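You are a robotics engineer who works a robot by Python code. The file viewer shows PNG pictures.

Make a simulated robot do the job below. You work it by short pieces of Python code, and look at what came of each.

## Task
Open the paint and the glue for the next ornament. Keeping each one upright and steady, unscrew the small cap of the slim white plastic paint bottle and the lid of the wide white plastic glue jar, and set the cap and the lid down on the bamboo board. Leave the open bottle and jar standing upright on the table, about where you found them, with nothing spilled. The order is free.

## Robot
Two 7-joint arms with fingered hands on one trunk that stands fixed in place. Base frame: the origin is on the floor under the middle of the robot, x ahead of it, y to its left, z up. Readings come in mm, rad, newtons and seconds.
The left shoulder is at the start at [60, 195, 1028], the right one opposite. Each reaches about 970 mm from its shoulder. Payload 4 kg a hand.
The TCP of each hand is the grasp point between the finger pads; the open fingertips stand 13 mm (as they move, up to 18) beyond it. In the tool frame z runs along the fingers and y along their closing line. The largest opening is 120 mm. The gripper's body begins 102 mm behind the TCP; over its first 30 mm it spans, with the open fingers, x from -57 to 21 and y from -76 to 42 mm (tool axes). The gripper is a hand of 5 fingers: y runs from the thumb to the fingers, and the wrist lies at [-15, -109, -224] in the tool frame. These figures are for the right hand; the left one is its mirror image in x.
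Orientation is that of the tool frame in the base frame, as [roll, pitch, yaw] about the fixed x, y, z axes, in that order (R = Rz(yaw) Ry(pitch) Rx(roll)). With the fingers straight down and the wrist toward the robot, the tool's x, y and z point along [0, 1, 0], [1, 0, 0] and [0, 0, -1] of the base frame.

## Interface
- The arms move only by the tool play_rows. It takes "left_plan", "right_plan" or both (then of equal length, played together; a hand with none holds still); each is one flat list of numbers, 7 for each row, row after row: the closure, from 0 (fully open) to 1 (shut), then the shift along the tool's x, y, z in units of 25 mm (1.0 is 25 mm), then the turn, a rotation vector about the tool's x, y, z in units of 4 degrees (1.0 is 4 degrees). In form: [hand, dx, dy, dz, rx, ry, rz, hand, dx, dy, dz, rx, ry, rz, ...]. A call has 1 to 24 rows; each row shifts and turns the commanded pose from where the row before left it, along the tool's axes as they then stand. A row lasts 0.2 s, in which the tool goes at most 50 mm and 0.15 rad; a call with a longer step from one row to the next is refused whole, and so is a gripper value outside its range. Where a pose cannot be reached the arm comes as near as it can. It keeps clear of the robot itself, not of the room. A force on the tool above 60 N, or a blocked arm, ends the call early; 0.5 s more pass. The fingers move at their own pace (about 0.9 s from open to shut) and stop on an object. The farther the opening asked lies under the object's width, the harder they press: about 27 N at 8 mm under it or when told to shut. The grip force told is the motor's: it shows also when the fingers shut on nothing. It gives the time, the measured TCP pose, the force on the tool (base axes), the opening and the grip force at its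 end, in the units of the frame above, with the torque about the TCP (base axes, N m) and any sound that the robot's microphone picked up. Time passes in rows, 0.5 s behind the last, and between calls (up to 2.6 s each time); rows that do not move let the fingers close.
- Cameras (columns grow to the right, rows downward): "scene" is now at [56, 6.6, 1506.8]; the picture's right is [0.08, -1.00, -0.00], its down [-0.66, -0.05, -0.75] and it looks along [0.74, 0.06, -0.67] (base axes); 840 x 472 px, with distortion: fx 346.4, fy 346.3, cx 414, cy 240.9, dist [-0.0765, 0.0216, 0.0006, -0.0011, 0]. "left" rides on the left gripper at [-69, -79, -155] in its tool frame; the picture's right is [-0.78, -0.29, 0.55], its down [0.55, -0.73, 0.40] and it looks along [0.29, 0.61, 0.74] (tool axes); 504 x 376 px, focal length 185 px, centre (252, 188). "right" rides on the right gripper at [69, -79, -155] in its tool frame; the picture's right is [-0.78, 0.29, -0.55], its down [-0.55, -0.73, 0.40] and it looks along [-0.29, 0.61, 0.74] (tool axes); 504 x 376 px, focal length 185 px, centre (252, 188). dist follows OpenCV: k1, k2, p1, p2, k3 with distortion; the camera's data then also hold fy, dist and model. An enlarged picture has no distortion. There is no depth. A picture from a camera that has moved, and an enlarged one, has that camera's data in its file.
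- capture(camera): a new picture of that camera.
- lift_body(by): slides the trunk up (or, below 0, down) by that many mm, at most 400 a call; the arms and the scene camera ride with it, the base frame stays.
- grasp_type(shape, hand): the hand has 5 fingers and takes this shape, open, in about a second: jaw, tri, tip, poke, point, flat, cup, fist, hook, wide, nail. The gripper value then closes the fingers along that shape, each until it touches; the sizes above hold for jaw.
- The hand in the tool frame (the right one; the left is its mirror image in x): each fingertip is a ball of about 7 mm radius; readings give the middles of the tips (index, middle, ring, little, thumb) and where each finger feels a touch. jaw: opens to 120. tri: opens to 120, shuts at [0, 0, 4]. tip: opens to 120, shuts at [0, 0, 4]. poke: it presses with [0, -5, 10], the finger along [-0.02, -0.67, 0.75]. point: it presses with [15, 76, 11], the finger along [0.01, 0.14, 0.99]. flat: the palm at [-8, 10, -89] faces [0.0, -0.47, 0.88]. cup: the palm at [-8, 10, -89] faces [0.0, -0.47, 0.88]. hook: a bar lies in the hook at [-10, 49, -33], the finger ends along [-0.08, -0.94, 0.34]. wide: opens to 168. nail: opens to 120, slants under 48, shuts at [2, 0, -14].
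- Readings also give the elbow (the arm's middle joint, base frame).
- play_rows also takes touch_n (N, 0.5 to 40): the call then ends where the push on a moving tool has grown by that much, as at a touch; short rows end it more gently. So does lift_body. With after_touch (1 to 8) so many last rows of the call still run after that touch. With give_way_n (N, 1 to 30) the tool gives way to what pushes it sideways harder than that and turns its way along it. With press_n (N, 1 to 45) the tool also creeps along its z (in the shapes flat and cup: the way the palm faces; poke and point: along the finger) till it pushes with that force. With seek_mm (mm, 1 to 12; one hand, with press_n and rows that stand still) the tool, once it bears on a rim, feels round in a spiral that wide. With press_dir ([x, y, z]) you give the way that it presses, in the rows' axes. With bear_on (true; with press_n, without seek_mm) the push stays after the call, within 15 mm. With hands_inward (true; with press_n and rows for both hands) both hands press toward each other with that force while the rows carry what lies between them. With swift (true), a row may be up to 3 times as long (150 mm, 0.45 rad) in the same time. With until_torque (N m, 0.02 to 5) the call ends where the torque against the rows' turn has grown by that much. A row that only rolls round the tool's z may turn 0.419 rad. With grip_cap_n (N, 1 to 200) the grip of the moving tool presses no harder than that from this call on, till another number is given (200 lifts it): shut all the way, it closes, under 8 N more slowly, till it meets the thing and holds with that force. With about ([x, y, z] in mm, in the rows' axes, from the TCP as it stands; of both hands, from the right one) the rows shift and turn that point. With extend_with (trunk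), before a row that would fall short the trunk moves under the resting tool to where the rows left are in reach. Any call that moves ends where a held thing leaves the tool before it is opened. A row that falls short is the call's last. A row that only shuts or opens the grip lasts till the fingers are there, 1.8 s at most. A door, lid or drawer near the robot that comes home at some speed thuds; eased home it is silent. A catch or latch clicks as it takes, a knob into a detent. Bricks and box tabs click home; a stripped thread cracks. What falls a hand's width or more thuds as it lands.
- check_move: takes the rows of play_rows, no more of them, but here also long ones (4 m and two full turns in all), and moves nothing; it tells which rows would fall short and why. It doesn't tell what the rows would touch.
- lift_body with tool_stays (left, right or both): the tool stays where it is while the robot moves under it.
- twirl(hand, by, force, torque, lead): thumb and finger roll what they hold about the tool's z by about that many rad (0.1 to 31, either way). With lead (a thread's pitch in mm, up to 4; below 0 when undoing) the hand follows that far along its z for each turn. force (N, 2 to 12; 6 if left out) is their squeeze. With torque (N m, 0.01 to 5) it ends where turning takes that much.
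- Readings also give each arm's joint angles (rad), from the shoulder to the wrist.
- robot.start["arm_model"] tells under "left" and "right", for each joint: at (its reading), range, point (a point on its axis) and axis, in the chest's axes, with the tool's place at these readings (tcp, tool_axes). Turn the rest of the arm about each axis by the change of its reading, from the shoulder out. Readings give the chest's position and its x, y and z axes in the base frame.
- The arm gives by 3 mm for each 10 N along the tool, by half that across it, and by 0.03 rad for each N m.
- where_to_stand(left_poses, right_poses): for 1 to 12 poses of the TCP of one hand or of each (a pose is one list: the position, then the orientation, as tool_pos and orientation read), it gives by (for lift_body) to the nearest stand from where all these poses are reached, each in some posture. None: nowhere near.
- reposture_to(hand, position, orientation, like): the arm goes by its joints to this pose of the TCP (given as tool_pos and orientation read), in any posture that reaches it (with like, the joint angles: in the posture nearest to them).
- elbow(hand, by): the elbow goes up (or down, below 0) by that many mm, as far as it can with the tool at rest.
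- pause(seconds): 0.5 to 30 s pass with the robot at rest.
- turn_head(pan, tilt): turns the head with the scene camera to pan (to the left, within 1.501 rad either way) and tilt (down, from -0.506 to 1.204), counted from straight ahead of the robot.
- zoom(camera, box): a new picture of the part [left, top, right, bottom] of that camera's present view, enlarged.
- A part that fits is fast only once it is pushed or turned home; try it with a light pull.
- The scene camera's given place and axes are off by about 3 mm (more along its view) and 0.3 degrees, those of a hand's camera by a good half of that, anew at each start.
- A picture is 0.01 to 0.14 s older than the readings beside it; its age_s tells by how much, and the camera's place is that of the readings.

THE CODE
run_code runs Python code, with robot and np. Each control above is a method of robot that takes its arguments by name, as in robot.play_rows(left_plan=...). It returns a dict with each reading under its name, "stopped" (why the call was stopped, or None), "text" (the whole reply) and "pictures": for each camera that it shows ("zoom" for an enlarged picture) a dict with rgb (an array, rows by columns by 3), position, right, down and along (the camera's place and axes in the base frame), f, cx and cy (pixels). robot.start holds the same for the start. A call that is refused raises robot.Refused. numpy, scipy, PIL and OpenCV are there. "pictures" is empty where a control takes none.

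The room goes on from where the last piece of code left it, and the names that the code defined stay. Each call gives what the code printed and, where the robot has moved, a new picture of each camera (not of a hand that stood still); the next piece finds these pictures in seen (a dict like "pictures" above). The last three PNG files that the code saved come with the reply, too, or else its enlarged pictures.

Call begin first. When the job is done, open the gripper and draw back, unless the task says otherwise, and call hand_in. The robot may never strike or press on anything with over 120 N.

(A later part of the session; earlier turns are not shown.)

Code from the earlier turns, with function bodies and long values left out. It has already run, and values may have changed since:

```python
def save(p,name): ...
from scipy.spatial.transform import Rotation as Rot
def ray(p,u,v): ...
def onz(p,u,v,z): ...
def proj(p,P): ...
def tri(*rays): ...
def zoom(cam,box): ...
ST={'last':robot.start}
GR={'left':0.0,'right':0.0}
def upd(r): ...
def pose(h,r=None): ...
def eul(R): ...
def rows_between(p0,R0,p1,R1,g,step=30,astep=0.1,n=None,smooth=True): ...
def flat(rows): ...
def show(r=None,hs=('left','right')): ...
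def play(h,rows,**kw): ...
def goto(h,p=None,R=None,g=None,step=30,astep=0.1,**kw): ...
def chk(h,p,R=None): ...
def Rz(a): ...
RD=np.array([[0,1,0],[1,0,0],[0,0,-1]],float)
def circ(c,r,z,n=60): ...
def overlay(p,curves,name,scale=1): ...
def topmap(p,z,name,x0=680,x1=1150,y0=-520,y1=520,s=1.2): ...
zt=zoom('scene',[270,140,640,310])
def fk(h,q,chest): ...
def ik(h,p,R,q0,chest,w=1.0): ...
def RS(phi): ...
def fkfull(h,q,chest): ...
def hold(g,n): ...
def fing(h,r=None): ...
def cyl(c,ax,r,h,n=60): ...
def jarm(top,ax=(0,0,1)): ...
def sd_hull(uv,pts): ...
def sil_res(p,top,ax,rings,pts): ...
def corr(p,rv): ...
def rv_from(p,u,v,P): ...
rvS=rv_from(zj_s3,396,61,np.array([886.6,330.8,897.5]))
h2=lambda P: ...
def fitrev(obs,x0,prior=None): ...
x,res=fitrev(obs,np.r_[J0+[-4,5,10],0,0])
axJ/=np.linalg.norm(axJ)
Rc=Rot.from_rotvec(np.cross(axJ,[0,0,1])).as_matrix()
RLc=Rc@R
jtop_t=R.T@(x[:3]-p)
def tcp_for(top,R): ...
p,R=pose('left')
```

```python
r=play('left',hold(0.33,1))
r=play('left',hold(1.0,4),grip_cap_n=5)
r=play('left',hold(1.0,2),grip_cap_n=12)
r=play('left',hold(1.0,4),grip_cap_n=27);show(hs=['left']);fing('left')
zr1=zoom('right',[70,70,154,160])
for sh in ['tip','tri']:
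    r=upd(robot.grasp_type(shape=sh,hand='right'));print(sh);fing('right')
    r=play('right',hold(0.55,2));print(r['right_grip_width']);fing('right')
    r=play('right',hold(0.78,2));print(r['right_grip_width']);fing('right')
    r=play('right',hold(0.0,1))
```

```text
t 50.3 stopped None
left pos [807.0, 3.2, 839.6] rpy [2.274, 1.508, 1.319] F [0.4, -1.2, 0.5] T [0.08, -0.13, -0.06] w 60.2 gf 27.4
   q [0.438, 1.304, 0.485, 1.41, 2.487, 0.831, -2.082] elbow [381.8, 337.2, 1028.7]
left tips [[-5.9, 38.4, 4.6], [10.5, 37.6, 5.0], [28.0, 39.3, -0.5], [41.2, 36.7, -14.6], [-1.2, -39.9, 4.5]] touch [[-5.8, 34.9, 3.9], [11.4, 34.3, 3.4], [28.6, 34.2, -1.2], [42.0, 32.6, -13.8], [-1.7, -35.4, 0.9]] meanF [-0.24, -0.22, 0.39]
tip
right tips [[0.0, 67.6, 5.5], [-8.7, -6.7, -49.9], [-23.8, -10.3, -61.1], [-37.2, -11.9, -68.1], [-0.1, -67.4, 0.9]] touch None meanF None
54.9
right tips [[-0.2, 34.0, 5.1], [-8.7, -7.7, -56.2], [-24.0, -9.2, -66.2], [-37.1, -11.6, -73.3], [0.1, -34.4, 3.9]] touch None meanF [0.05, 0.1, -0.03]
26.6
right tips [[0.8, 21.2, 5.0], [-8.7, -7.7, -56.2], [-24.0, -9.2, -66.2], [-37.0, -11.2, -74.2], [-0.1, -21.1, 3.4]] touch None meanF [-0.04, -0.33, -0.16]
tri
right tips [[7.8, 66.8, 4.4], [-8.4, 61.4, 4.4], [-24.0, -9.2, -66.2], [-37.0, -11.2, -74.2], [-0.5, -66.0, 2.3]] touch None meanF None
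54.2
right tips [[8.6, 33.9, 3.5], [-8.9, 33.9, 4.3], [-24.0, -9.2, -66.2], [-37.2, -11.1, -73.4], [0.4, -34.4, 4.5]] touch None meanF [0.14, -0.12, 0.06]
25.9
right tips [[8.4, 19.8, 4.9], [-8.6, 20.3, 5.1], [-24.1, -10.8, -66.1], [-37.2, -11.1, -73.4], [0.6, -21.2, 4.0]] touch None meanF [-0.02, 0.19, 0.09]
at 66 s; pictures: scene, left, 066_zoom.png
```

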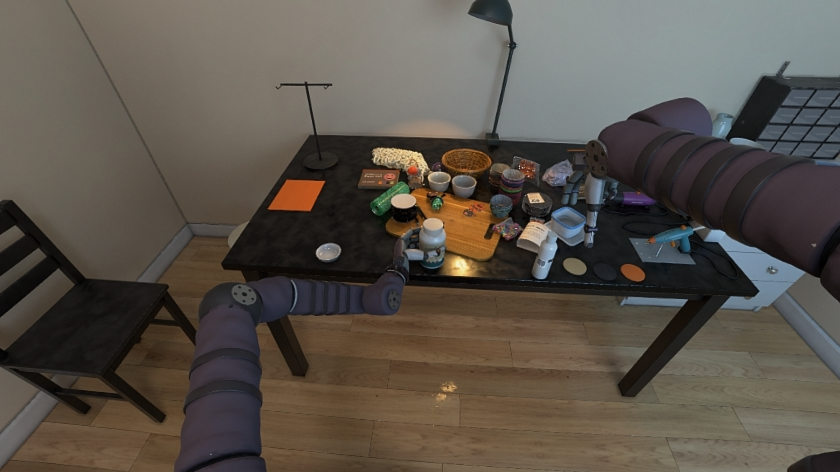

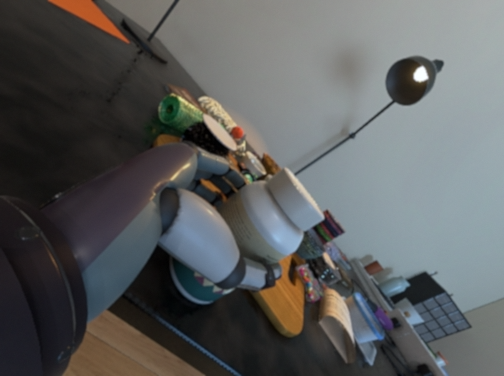

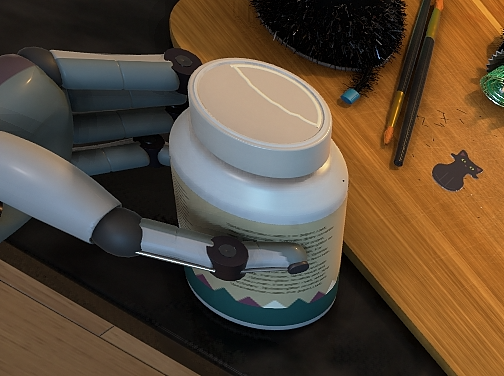

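```python
print(chk('right',[785,-20,985],Rz(8)@RD))
r=goto('right',[700,-120,1030],Rz(8)@RD,g=0.25)
zr2=zoom('right',[60,100,220,220])
r=goto('right',[799,10,960],Rz(8)@RD,g=0.25,step=20);show()
```

```text
every row is in reach
right fingertips at the last pose, as now bent (base frame): [[849.0, -1.0, 979.0], [852.0, -19.0, 979.0], [778.0, -45.0, 1050.0], [779.0, -58.0, 1057.0], [718.0, -29.0, 982.0]]
t 70.5 stopped None
left pos [807.1, 3.7, 839.4] rpy [2.257, 1.512, 1.302] F [0.5, -1.5, -0.1] T [0.04, -0.08, 0.03] w 59.3 gf 26.9
   q [0.438, 1.302, 0.485, 1.414, 2.491, 0.833, -2.084] elbow [380.9, 342.2, 1025.5]
right pos [798.3, 10.4, 962.7] rpy [3.139, 0.004, 1.719] F [-0.3, -0.3, -0.3] T [0.01, 0.0, -0.02] w 86.5 gf 0.0
   q [-0.325, 0.951, 0.175, 1.054, -0.866, 0.768, 0.653] elbow [348.0, -157.3, 1214.5]
at 70 s; pictures: scene, right, 078_zoom.png
```

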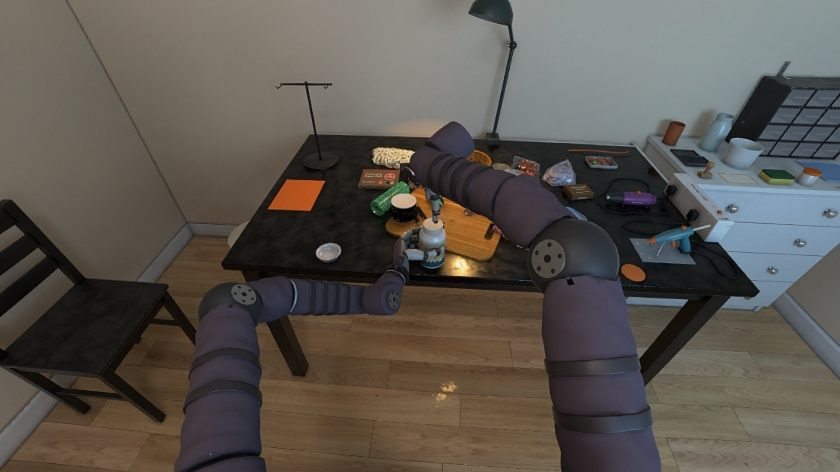

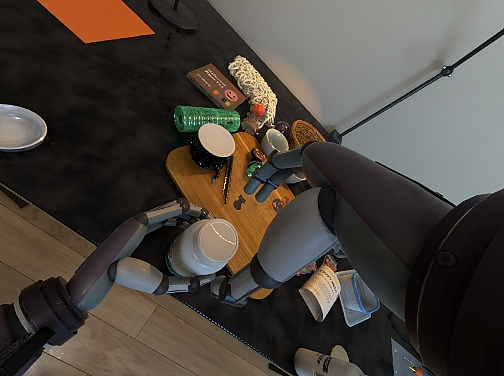

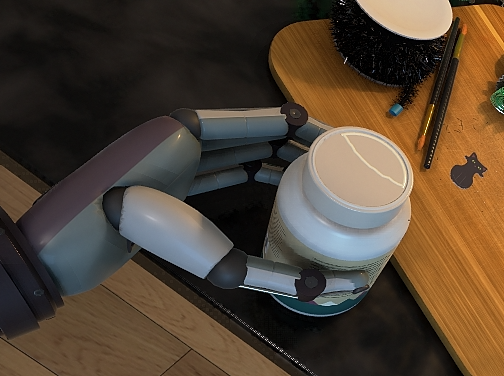

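```python
zr3=zoom('right',[160,200,270,282])
T,e=tri(ray(zr1,260,103),ray(zr2,360,170));print(T,e)
overlay(zr3,jarm(T),'a.png',2);overlay(zr2,jarm(T),'b.png',2)
print('cat',tri(ray(zr1,455,173),ray(zr2,467,172)))
```

```text
[801.27  10.15 898.54] [0.4, 0.4]
cat (array([955.45, -16.64, 771.13]), [0.4, 0.4])
at 70 s; pictures: a.png, b.png
```

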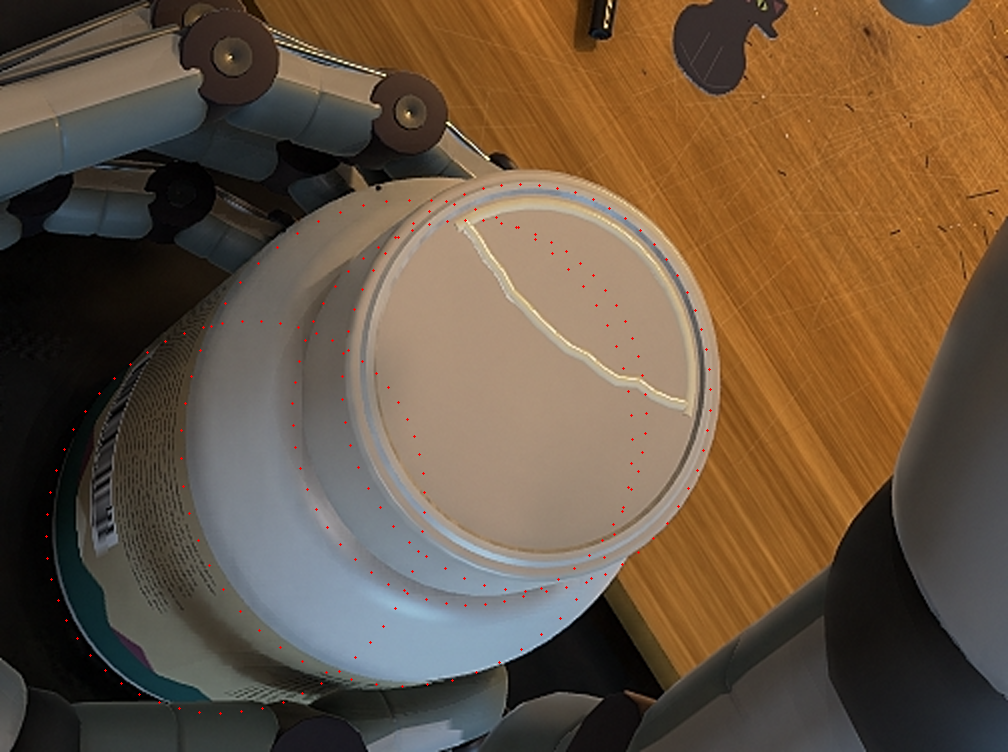

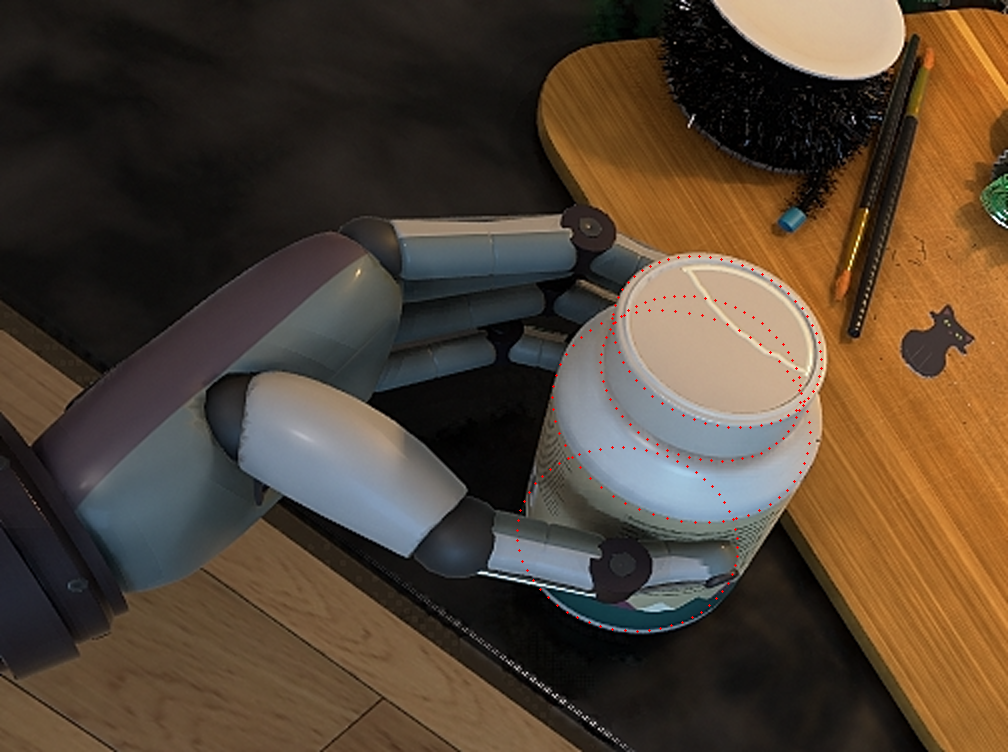

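```python
T,e=tri(ray(zr1,260,103),ray(zr2,360,168.5),ray(zr3,266,187.5));print(T,e)
def yawof(h='right'):
    p,R=pose(h);return np.degrees(np.arctan2(R[1,1],R[0,1]))
r=goto('right',[T[0],T[1],930],Rz(-40)@RD,step=10);show(hs=['right'])
p,R=pose('right')
rows=rows_between(p,R,np.array([T[0],T[1],893]),Rz(-40)@RD,0.25,n=2)+[[0.25,0,0,0,0,0,-1.5]]*20
print(robot.check_move(right_plan=flat(rows))['text'])
zr4=zoom('right',[170,180,310,285])
overlay(zr4,jarm(T),'a.png',2)
```

```text
[801.71  10.66 898.12] [0.4, 0.3, 0.4]
t 72.9 stopped None
right pos [802.2, 10.5, 930.0] rpy [-3.139, -0.008, 0.868] F [0.0, -0.6, 0.1] T [-0.01, 0.02, 0.01] w 86.5 gf 0.1
   q [-0.497, 1.243, -0.061, 0.693, -0.908, 1.213, 1.433] elbow [366.3, -67.5, 1148.9]
right hand would fall short: row 20, 21, 22 (row 20: the arm is stretched; short by 0.0 mm and 0.07 rad; no clear posture reaches the last pose from here; it does with the tool turned by [0.297, -0.436, 0.0] rad about the base axes; with extend_with the robot looks for a place from which the rows are in reach)
right fingertips at the last pose, as now bent (base frame): [[802.0, 64.0, 886.0], [820.0, 61.0, 886.0], [824.0, -3.0, 958.0], [836.0, -6.0, 966.0], [793.0, -41.0, 889.0]]
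at 73 s; pictures: scene, right, a.png
```

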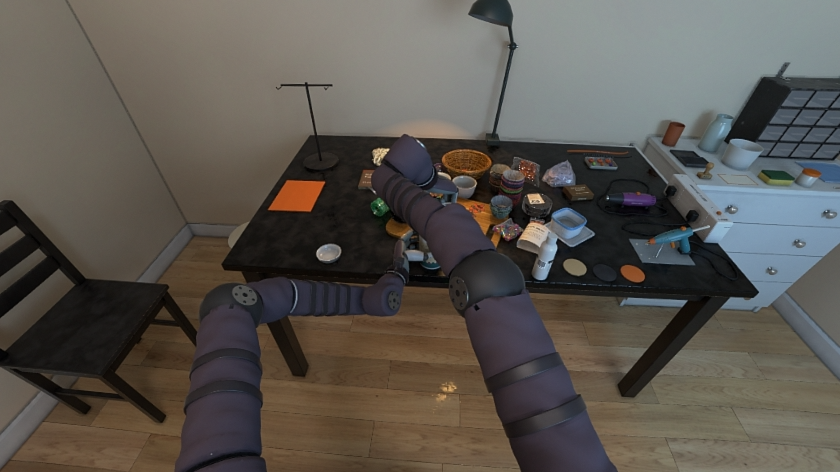

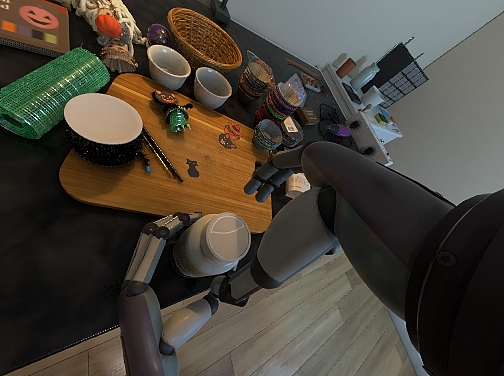

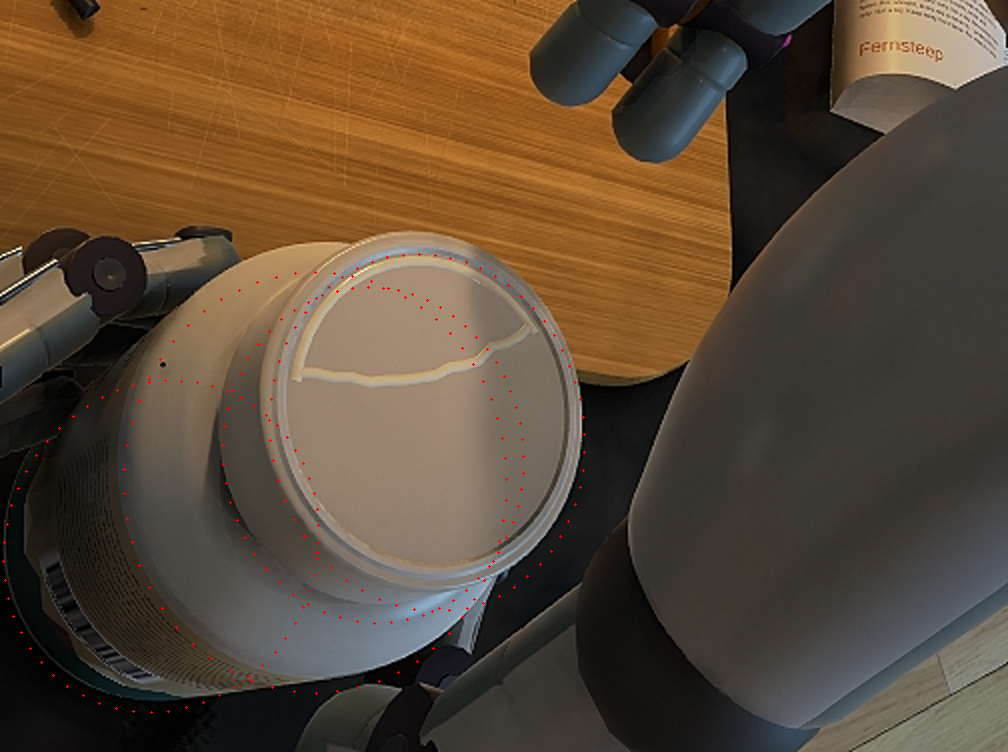

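```python
print(onz(zr4,210,204.5,898),onz(zr3,266,187.5,898),onz(zr2,360,168.5,898))
T,e=tri(ray(zr1,260,103),ray(zr2,360,168.5),ray(zr3,266,187.5),ray(zr4,210,204.5));print(T,e)
r=goto('right',[T[0]+0.5,T[1]+0.5,893],Rz(-38)@RD,step=5,touch_n=4);show(hs=['right'])
zr5=zoom('right',[170,150,330,300]);zl=zoom('left',[200,130,370,290])
overlay(zr5,jarm(T),'a.png',2);overlay(zl,jarm(T),'b.png',2)
```

```text
[804.28  12.87 898.  ] [801.3   10.73 898.  ] [801.98  10.98 898.  ]
[803.4   11.21 895.92] [0.5, 0.3, 1.6, 1.2]
t 75.2 stopped None
right pos [804.5, 13.1, 892.3] rpy [-3.141, 0.006, 0.907] F [0.7, 1.4, -0.8] T [0.02, 0.0, 0.01] w 86.5 gf 0.0
   q [-0.492, 1.257, -0.087, 0.768, -0.915, 1.129, 1.459] elbow [364.8, -69.5, 1143.8]
at 75 s; pictures: scene, right, a.png, b.png
```

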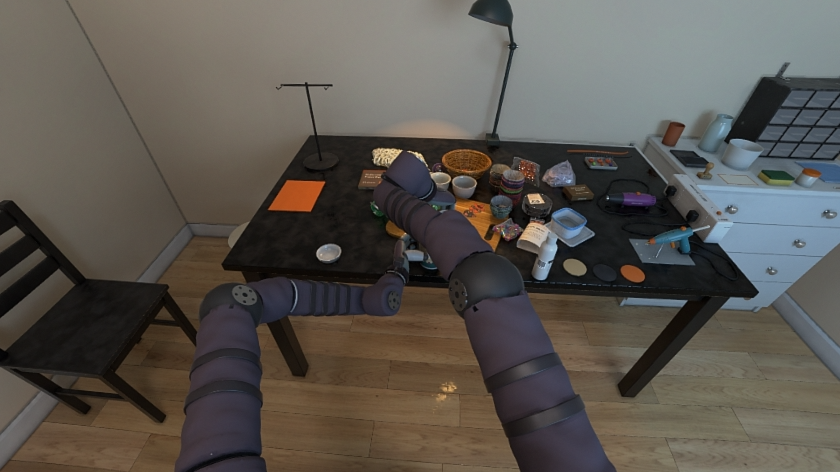

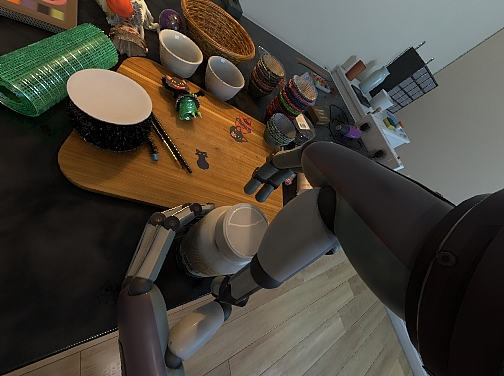

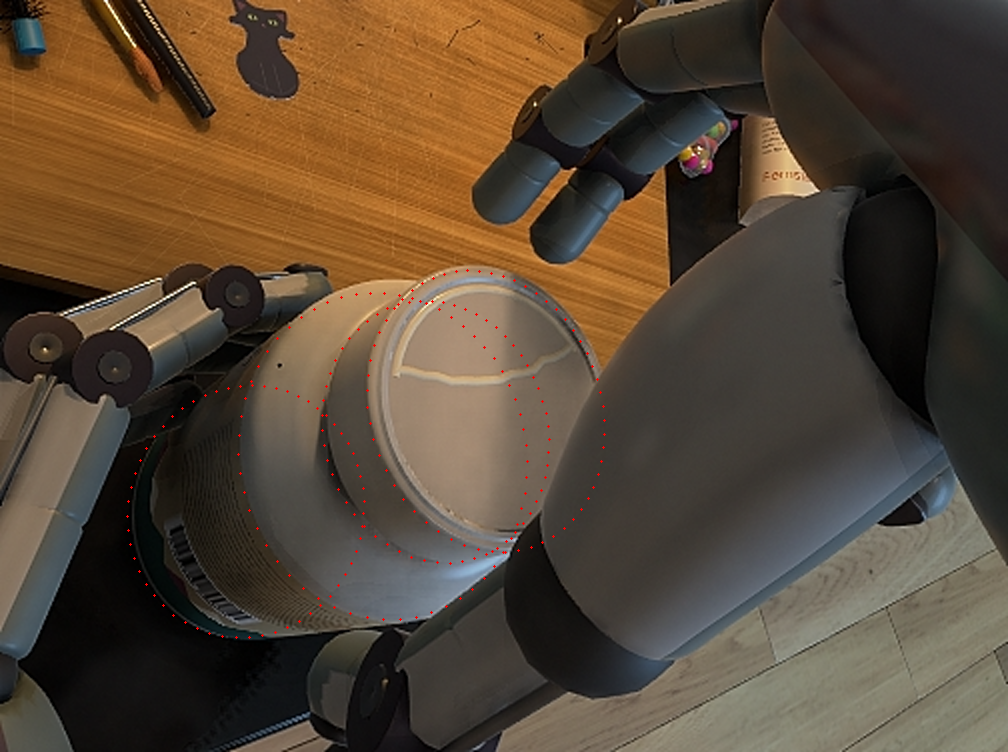

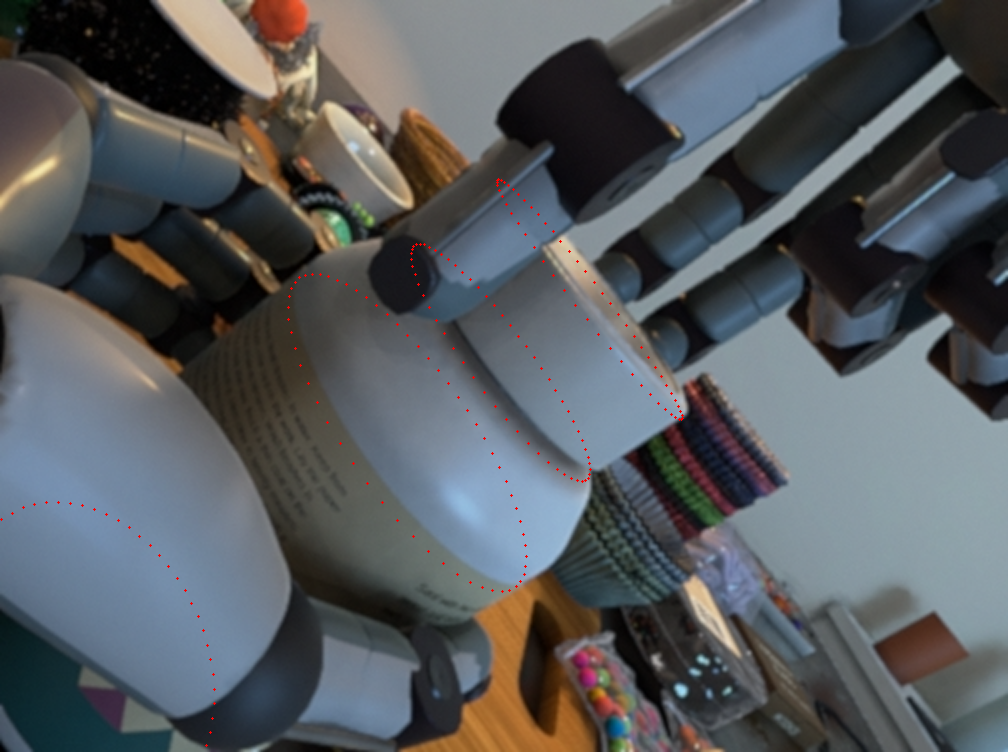

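```python
r=goto('right',[803.3,11.7,892.5],None,step=5)
r=play('right',hold(0.45,1))
r=play('right',hold(1.0,4),grip_cap_n=5);show();fing('right')
r=play('right',hold(1.0,4),grip_cap_n=27);show();fing('right');fing('left')
```

```text
t 79.8 stopped None
left pos [806.3, 4.4, 839.4] rpy [2.283, 1.513, 1.327] F [-1.8, -0.3, 1.4] T [0.05, -0.01, 0.03] w 59.2 gf 26.8
   q [0.44, 1.307, 0.482, 1.41, 2.487, 0.834, -2.082] elbow [382.7, 338.3, 1030.1]
right pos [802.9, 9.4, 891.2] rpy [-3.142, 0.004, 0.903] F [0.0, -1.6, 1.0] T [0.0, -0.03, 0.03] w 48.5 gf 4.8
   q [-0.494, 1.243, -0.094, 0.792, -0.915, 1.119, 1.468] elbow [365.1, -70.6, 1149.0]
right tips [[8.8, 31.3, 5.7], [-8.0, 31.0, 4.7], [-24.0, -8.1, -76.1], [-36.9, -8.7, -81.8], [0.2, -34.0, 4.1]] touch [[8.2, 25.4, 4.7], [-6.5, 26.7, 4.8], None, None, [0.6, -28.0, 3.9]] meanF [0.53, -0.48, 0.21]
t 80.8 stopped None
left pos [806.6, 4.7, 839.3] rpy [2.283, 1.513, 1.327] F [0.0, 1.0, 1.1] T [0.04, 0.01, 0.01] w 59.2 gf 27.3
   q [0.44, 1.309, 0.482, 1.408, 2.487, 0.834, -2.08] elbow [382.7, 338.3, 1030.1]
right pos [802.8, 9.4, 891.0] rpy [-3.142, 0.005, 0.903] F [-1.3, -1.3, 0.0] T [0.0, 0.01, -0.03] w 43.8 gf 26.9
   q [-0.494, 1.243, -0.094, 0.792, -0.915, 1.121, 1.468] elbow [365.1, -70.6, 1149.0]
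right tips [[10.2, 29.1, 4.5], [-8.8, 29.6, 5.2], [-23.8, -5.9, -78.1], [-37.8, -6.8, -83.2], [-0.1, -32.9, 3.6]] touch [[9.7, 25.6, 5.0], [-8.7, 25.8, 5.2], None, None, [1.1, -28.4, 3.7]] meanF [0.88, -1.17, 0.33]
left tips [[-6.7, 39.1, 4.8], [11.0, 39.0, 4.6], [28.5, 39.8, 0.3], [41.6, 38.6, -15.2], [-0.4, -37.1, 4.0]] touch [[-7.2, 34.9, 4.4], [10.9, 33.9, 3.7], [28.4, 35.5, -1.5], [42.0, 34.2, -14.1], [0.0, -34.3, -0.4]] meanF [-1.3, 0.18, 0.67]
at 81 s; pictures: scene, right
```

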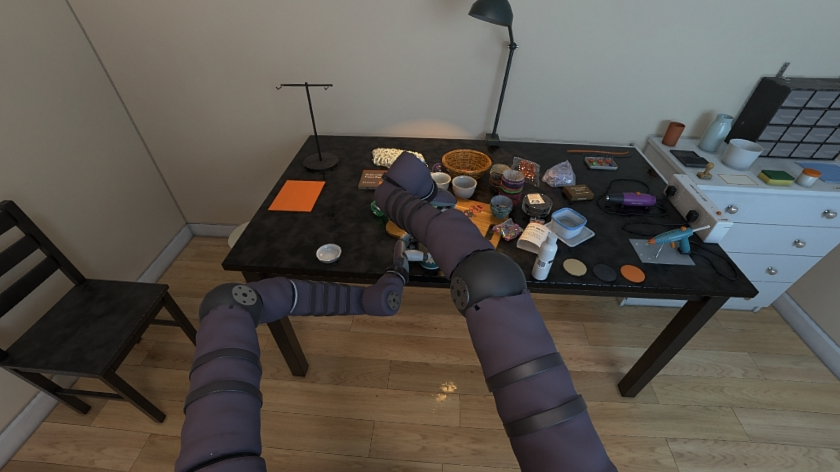

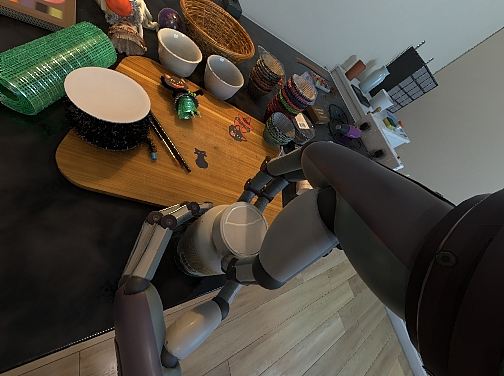

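```python
def brief():
    r=ST['last']
    print('t',r['t'],'yaw %.1f'%yawof(),'R',r['right_tool_pos'],'F',r['right_ft_force'],'T',r['right_wrist_torque'],'w',r['right_grip_width'],'| L',r['left_tool_pos'],'F',r['left_ft_force'],'T',r['left_wrist_torque'],'w',r['left_grip_width'], [l for l in r['text'].split('\n') if 'sound' in l.lower() or 'heard' in l.lower()])
q0=zoom('right',[150,150,330,300])
for i in range(3):
    r=play('right',[[1,0,0,0,0,0,-0.6]]*3);brief()
fing('right');fing('left')
q1=zoom('right',[150,150,330,300])
```

```text
t 82.0 yaw -31.3 R [800.9, 10.3, 891.9] F [1.6, -2.3, 0.2] T [-0.03, -0.01, -0.27] w 43.4 | L [806.8, 4.1, 839.4] F [-1.4, 1.9, 1.3] T [0.08, -0.02, 0.22] w 59.2 []
t 83.1 yaw -24.8 R [801.1, 10.1, 891.9] F [1.2, -3.3, -0.1] T [-0.07, -0.03, -0.7] w 42.5 | L [807.2, 4.6, 839.3] F [-0.2, 2.1, 1.6] T [0.11, 0.02, 0.64] w 59.2 []
t 84.1 yaw -17.9 R [802.9, 10.1, 892.3] F [2.5, -0.6, 0.3] T [-0.04, 0.04, -0.98] w 42.5 | L [808.5, 5.9, 838.9] F [-0.3, 1.7, 2.1] T [0.16, -0.09, 0.86] w 59.1 []
right tips [[7.8, 30.0, 5.2], [-10.5, 28.4, 4.9], [-23.8, -5.9, -78.1], [-37.9, -6.1, -84.2], [5.1, -32.0, 3.7]] touch [[8.2, 26.2, 4.9], [-8.2, 24.8, 5.0], None, None, [5.2, -28.0, 4.0]] meanF None
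left tips [[-6.3, 39.6, 4.6], [11.0, 39.0, 4.6], [26.8, 39.2, 0.5], [40.9, 37.8, -14.5], [-0.4, -37.4, 4.0]] touch [[-5.7, 35.2, 4.3], [11.0, 33.9, 4.2], [27.7, 34.0, -0.8], [41.0, 34.2, -13.0], [0.5, -35.1, -1.9]] meanF None
at 84 s; pictures: scene, right, 095_zoom.png, 099_zoom.png
```

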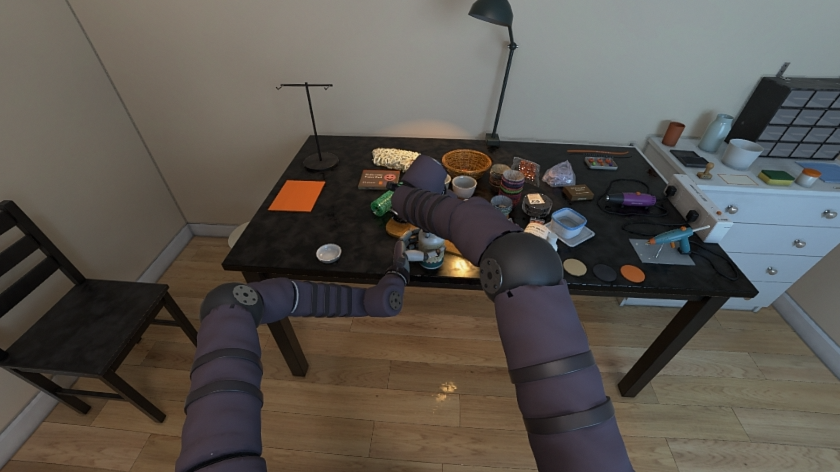

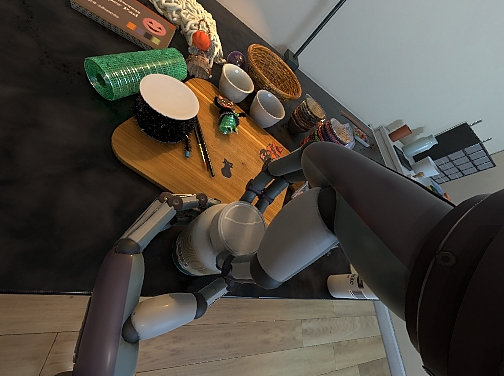

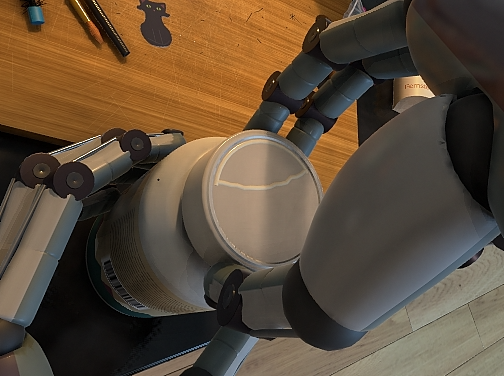

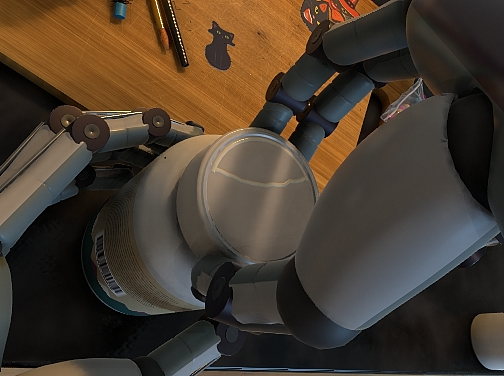

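```python
for i in range(3):
    r=play('right',[[1,0,0,0,0,0,-0.5]]*3);brief();fing('right')
fing('left')
q2=zoom('right',[150,150,330,300])
```

```text
t 85.3 yaw -10.4 R [802.9, 12.7, 890.8] F [1.8, 3.5, -0.9] T [0.02, -0.18, 0.07] w 40.1 | L [806.1, 2.1, 839.1] F [-1.3, -1.7, 2.3] T [0.14, -0.12, 0.0] w 59.1 []
right tips [[10.1, 27.0, 4.1], [-7.6, 30.9, 4.7], [-23.8, -5.9, -78.1], [-37.9, -6.1, -84.2], [-14.2, -31.8, 3.0]] touch [[8.8, 23.2, 4.3], [-7.2, 27.7, 5.4], None, None, [-12.2, -26.5, 3.3]] meanF None
t 86.3 yaw -4.6 R [801.5, 10.8, 892.3] F [3.0, -0.9, 1.8] T [-0.01, 0.0, 0.06] w 41.9 | L [806.0, 2.7, 840.0] F [-3.0, -0.5, 1.4] T [0.06, -0.1, -0.01] w 59.2 []
right tips [[8.6, 28.7, 5.3], [-8.1, 29.1, 5.1], [-23.8, -5.9, -78.1], [-37.9, -6.1, -84.2], [-2.4, -32.6, 3.6]] touch [[8.9, 24.7, 5.7], [-7.0, 25.2, 4.6], None, None, [-1.5, -27.7, 3.8]] meanF None
t 87.4 yaw 1.6 R [803.1, 9.0, 892.1] F [2.1, -2.0, 2.3] T [-0.03, 0.03, -0.04] w 42.1 | L [806.0, 3.2, 839.4] F [-1.3, 0.0, 1.0] T [0.05, -0.04, 0.08] w 59.2 []
right tips [[8.6, 28.7, 5.3], [-7.9, 27.4, 5.1], [-23.8, -5.9, -78.1], [-37.9, -6.1, -84.2], [1.9, -33.5, 4.7]] touch [[8.7, 24.6, 4.6], [-6.7, 24.0, 4.8], None, None, [4.0, -28.3, 3.5]] meanF None
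left tips [[-6.3, 39.6, 4.6], [11.0, 39.0, 4.6], [26.8, 39.2, 0.5], [42.6, 38.4, -14.9], [-0.4, -37.4, 4.0]] touch [[-5.7, 35.9, 3.9], [10.6, 33.7, 3.5], [26.9, 33.6, 0.0], [41.7, 34.0, -13.8], [-0.5, -35.4, 0.2]] meanF None
at 87 s; pictures: scene, right, 104_zoom.png
```

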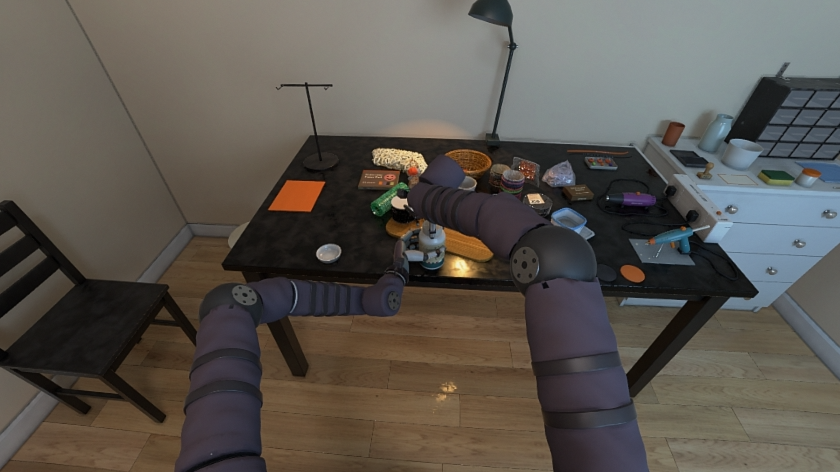

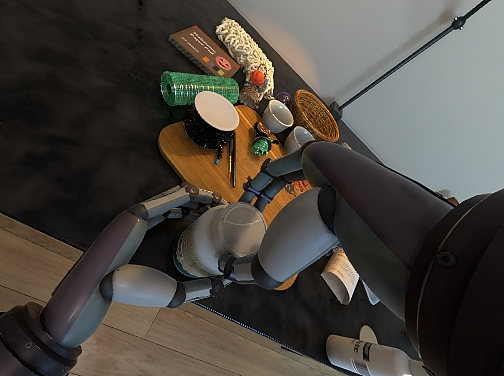

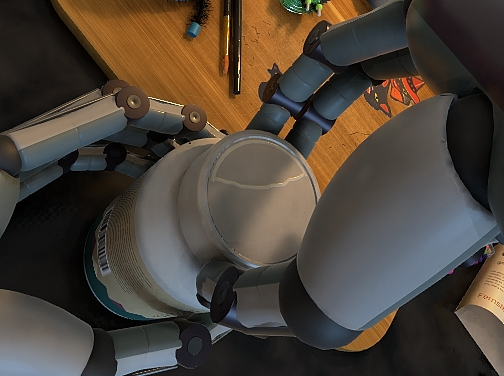

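```python
def turn_to(yaw,g=1.0,lead=3.0,dstep=5.0,**kw):
    d=yaw-yawof();n=int(np.ceil(abs(d)/dstep))
    return play('right',[[g,0,0,-(lead*d/360/n)/25,0,0,-d/n/4]]*n,**kw)
r=play('right',hold(1.0,2),grip_cap_n=14)
r=turn_to(28);brief()
r=turn_to(54);brief();fing('right');show(hs=['right'])
q3=zoom('right',[150,150,330,300]);zl=zoom('left',[200,130,370,290])
```

```text
t 90.2 yaw 28.0 R [802.9, 8.9, 892.9] F [4.9, -0.3, 2.3] T [0.04, -0.01, -0.04] w 45.4 | L [805.9, 1.1, 838.9] F [-3.0, -1.0, 1.6] T [0.11, -0.09, 0.06] w 58.8 []
t 92.0 yaw 54.1 R [803.6, 10.3, 891.9] F [3.1, -0.1, 2.1] T [0.01, -0.06, -0.02] w 45.2 | L [805.9, 1.3, 838.8] F [-3.1, -1.2, 0.9] T [0.11, -0.07, 0.11] w 58.8 []
right tips [[8.5, 29.2, 5.0], [-7.5, 28.3, 4.6], [-23.8, -5.9, -78.1], [-37.9, -6.1, -84.2], [0.9, -34.3, 3.9]] touch [[7.9, 24.4, 4.7], [-7.6, 25.4, 4.9], None, None, [2.2, -29.0, 3.7]] meanF None
t 92.0 stopped None
right pos [803.6, 10.3, 891.9] rpy [-3.137, 0.004, 2.515] F [3.1, -0.1, 2.1] T [0.01, -0.06, -0.02] w 45.2 gf 14.3
   q [-0.023, 1.218, 0.792, 0.744, -0.78, 0.969, -0.464] elbow [398.0, -191.9, 1122.4]
at 92 s; pictures: scene, right, 109_zoom.png, 110_zoom.png
```

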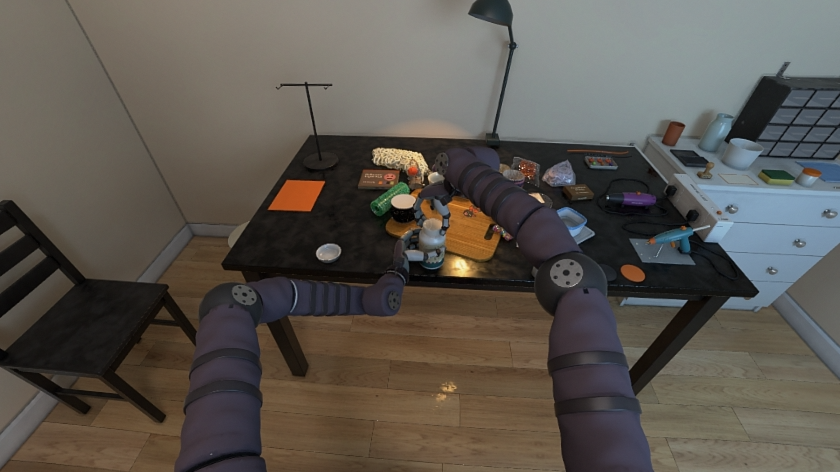

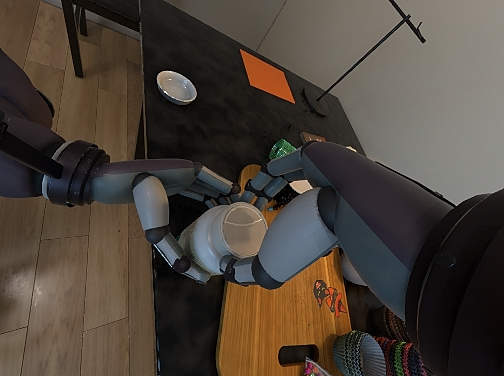

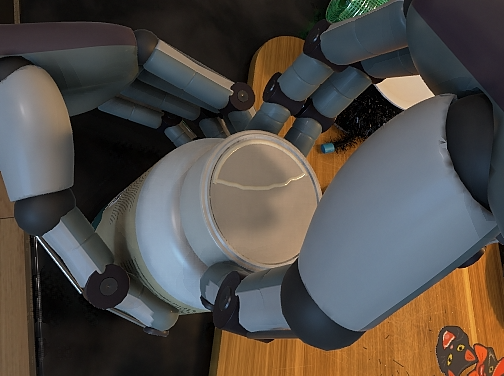

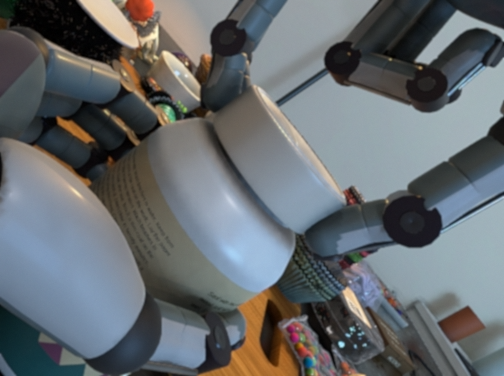

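```python
def rewind(yaw,gopen,shift=None):
    play('right',hold(gopen,1))
    turn_to(yaw,g=gopen,lead=0,dstep=8)
    if shift is not None:
        p,R=pose('right');goto('right',shift,Rz(yaw)@RD,g=gopen)
def regrip(gpre,f):
    play('right',hold(gpre,1))
    play('right',hold(1.0,2),grip_cap_n=6)
    play('right',hold(1.0,2),grip_cap_n=f)
def meanF(s=0.6):
    r=upd(robot.pause(seconds=s));return np.array(r['right_mean force']),np.array(r['left_mean force'])
rewind(-38,0.36,[804,10.3,892.5]);brief()
regrip(0.47,14);brief();fing('right')
r=turn_to(8,lead=4);brief()
r=turn_to(54,lead=4);brief();print(meanF())
r=play('right',[[1,0,0,-0.8/25,0,0,0]]*3,touch_n=3);brief();print(meanF())
zl=zoom('left',[200,130,370,290])
```

```text
t 96.9 yaw -38.0 R [804.1, 12.4, 893.3] F [-0.5, -0.2, 0.4] T [-0.01, 0.01, 0.03] w 76.9 | L [806.3, 3.8, 838.2] F [-1.7, -1.2, -0.2] T [0.02, -0.07, -0.02] w 58.9 []
t 100.5 yaw -37.9 R [804.4, 12.2, 893.3] F [1.3, 0.0, -0.8] T [0.02, 0.02, -0.01] w 47.5 | L [806.2, 3.8, 838.2] F [-1.7, -1.4, -0.6] T [0.05, 0.01, 0.02] w 59.2 []
right tips [[9.0, 28.8, 4.9], [-8.9, 31.0, 3.6], [-24.6, -6.2, -77.7], [-38.3, -7.2, -83.1], [-0.2, -33.1, 3.5]] touch [[6.8, 25.5, 4.8], [-9.5, 25.9, 4.1], None, None, [0.3, -27.6, 4.1]] meanF [0.51, -0.2, 0.15]
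t 103.0 yaw 8.0 R [803.3, 11.1, 894.1] F [-1.3, 1.4, -0.9] T [0.01, 0.04, -0.08] w 46.6 | L [806.7, 3.3, 838.0] F [0.2, -1.8, -0.5] T [0.09, -0.06, 0.05] w 59.2 []
t 105.5 yaw 54.1 R [804.9, 11.2, 894.0] F [-3.5, 2.2, 0.0] T [-0.01, 0.0, -0.08] w 46.5 | L [807.7, 3.3, 838.8] F [3.0, -2.1, -0.2] T [0.1, 0.01, 0.03] w 59.2 []
(array([-2.88,  1.51,  0.07]), array([ 3.07, -1.93,  0.02]))
t 106.8 yaw 54.2 R [804.8, 11.4, 894.4] F [-1.3, 1.7, -2.8] T [-0.02, 0.0, -0.06] w 46.5 | L [807.7, 3.3, 838.6] F [4.0, -1.4, 0.7] T [0.04, 0.02, 0.03] w 59.2 []
(array([-1.94,  1.42, -2.86]), array([ 2.61, -1.2 ,  0.23]))
at 107 s; pictures: scene, 123_zoom.png
```

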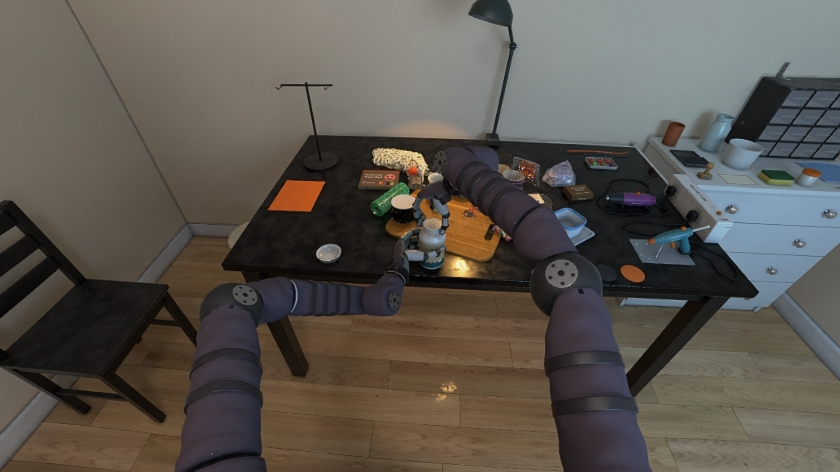

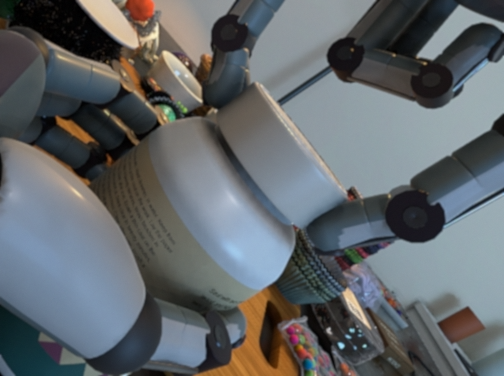

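```python
def shift(h,d,g=None,n=1,**kw):
    p,R=pose(h);g=GR[h] if g is None else g
    return play(h,[[g]+list(R.T@np.array(d,float)/25/n)+[0,0,0]]*n,**kw)
def stroke(y0=-38,y1=54,gopen=0.36,gpre=0.47,f=14,lead=4,sh=None):
    rewind(y0,gopen)
    if sh is not None: shift('right',sh)
    regrip(gpre,f);brief()
    turn_to((y0+y1)/2,lead=lead);brief()
    turn_to(y1,lead=lead);brief();F0=meanF();print(F0)
    play('right',[[1,0,0,-0.8/25,0,0,0]]*3,touch_n=3);brief();F1=meanF();print(F1)
    return F1[0][2]-F0[0][2]
shift('right',[-0.6,0.3,-2.4])
print(stroke())
zl=zoom('left',[200,130,370,290])
```

```text
t 116.0 yaw -38.3 R [803.6, 10.1, 895.7] F [1.1, -1.0, 0.1] T [0.0, -0.01, -0.04] w 46.3 | L [807.3, 4.1, 838.2] F [-0.3, -0.3, 0.3] T [0.03, 0.0, 0.01] w 58.9 []
t 118.5 yaw 8.4 R [804.5, 11.1, 896.1] F [0.2, 0.2, 1.0] T [0.01, 0.02, -0.1] w 45.7 | L [807.3, 3.9, 838.0] F [-1.1, -0.6, -0.2] T [0.12, -0.03, 0.08] w 58.9 []
t 121.0 yaw 53.6 R [804.9, 12.1, 897.3] F [-1.0, 1.5, 0.2] T [-0.02, 0.0, -0.07] w 46.2 | L [807.8, 3.5, 838.8] F [1.6, -0.8, -0.4] T [0.08, -0.08, 0.07] w 58.9 []
(array([-1.45,  0.65,  0.26]), array([ 1.17, -0.82, -0.03]))
t 122.3 yaw 53.6 R [804.6, 12.0, 897.6] F [-1.0, 2.0, -3.2] T [0.0, -0.02, -0.03] w 46.2 | L [807.7, 3.4, 838.7] F [0.3, -0.9, 0.1] T [0.08, -0.06, 0.06] w 58.9 []
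(array([-0.03,  1.75, -3.48]), array([ 0.26, -1.22,  0.16]))
-3.74
at 123 s; pictures: scene, 136_zoom.png
```

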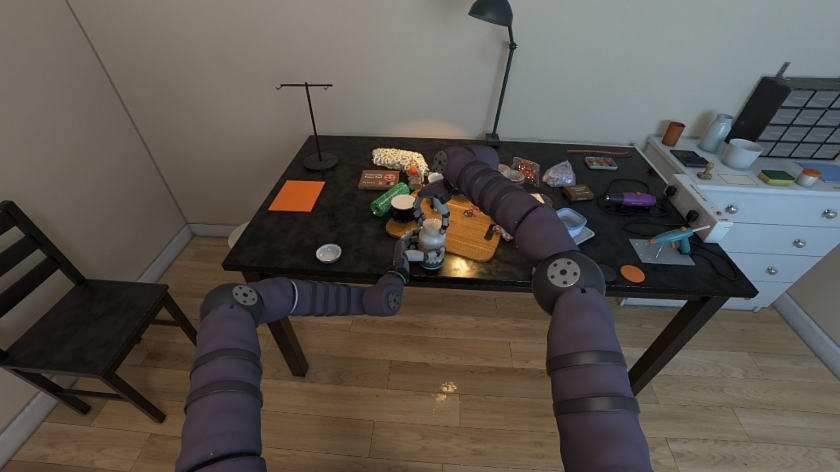

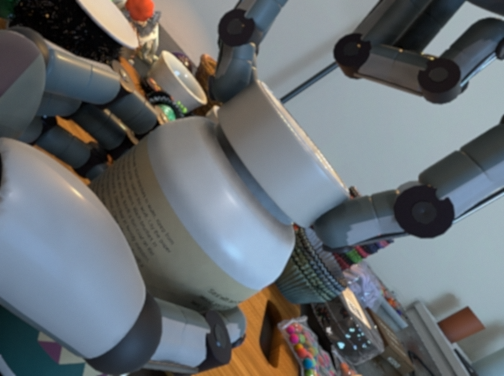

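```python
shift('right',[0,0,-2.4])
print(stroke(sh=[0,0,-2]))
zl=zoom('left',[200,130,370,290])
```

```text
t 131.5 yaw -37.9 R [803.8, 11.6, 895.8] F [1.9, -0.1, 0.3] T [0.01, 0.0, 0.02] w 46.0 | L [806.2, 4.8, 838.1] F [-0.9, 0.6, 1.0] T [0.07, -0.04, 0.01] w 59.0 []
t 134.4 yaw 7.7 R [804.5, 11.8, 894.8] F [-0.2, 0.8, -0.8] T [0.0, 0.04, -0.07] w 45.9 | L [806.5, 4.4, 838.4] F [0.6, -1.4, 0.2] T [0.09, -0.07, 0.04] w 59.0 []
t 137.7 yaw 54.0 R [803.9, 11.7, 896.4] F [0.2, 1.8, -0.1] T [0.02, -0.01, -0.02] w 46.0 | L [806.5, 4.1, 838.3] F [0.6, -0.7, 1.7] T [0.05, -0.06, 0.0] w 59.0 []
(array([-0.55,  1.05,  0.45]), array([ 0.03, -0.99,  1.19]))
t 139.3 yaw 54.0 R [804.0, 11.5, 899.9] F [-0.3, 1.1, -0.3] T [-0.03, 0.02, 0.0] w 46.0 | L [806.4, 4.2, 838.3] F [0.2, -0.8, 0.1] T [0.08, -0.06, 0.03] w 59.0 []
(array([-0.52,  0.78, -0.36]), array([-0.69, -1.03,  0.63]))
-0.81
at 140 s; pictures: scene, 150_zoom.png
```

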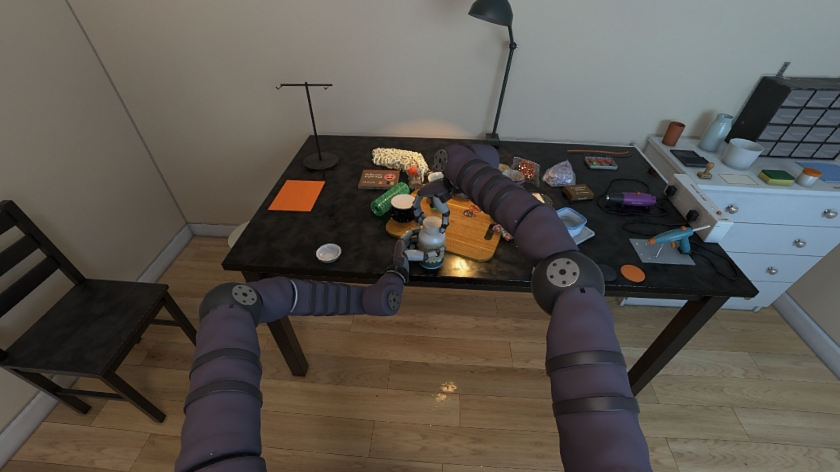

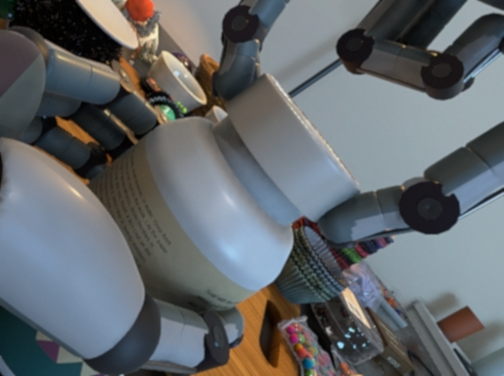

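```python
r=shift('right',[0,0,18],n=9,touch_n=3);brief()
if not r['stopped']:
    r=shift('right',[0,0,30],n=5);brief()
fing('right')
zl=zoom('left',[200,100,420,290]);q4=zoom('right',[130,150,330,320])
```

```text
t 142.1 yaw 54.0 R [803.5, 12.6, 917.1] F [0.1, -0.3, -0.1] T [0.02, 0.01, 0.01] w 46.0 | L [806.3, 4.3, 838.3] F [-0.4, -0.4, 0.5] T [0.06, -0.06, 0.0] w 59.0 []
t 143.5 yaw 54.0 R [804.8, 12.2, 946.2] F [0.2, 0.2, -1.2] T [0.03, 0.01, -0.03] w 46.0 | L [806.4, 4.2, 838.2] F [-0.5, -0.1, -0.1] T [0.05, -0.07, 0.03] w 59.0 []
right tips [[8.7, 28.7, 5.2], [-8.7, 30.1, 4.3], [-23.8, -6.0, -78.1], [-37.7, -6.9, -84.4], [0.6, -32.5, 4.1]] touch [[7.0, 24.9, 5.2], [-7.5, 25.7, 5.5], None, None, [0.1, -27.5, 4.1]] meanF None
at 144 s; pictures: scene, right, 154_zoom.png, 155_zoom.png
```

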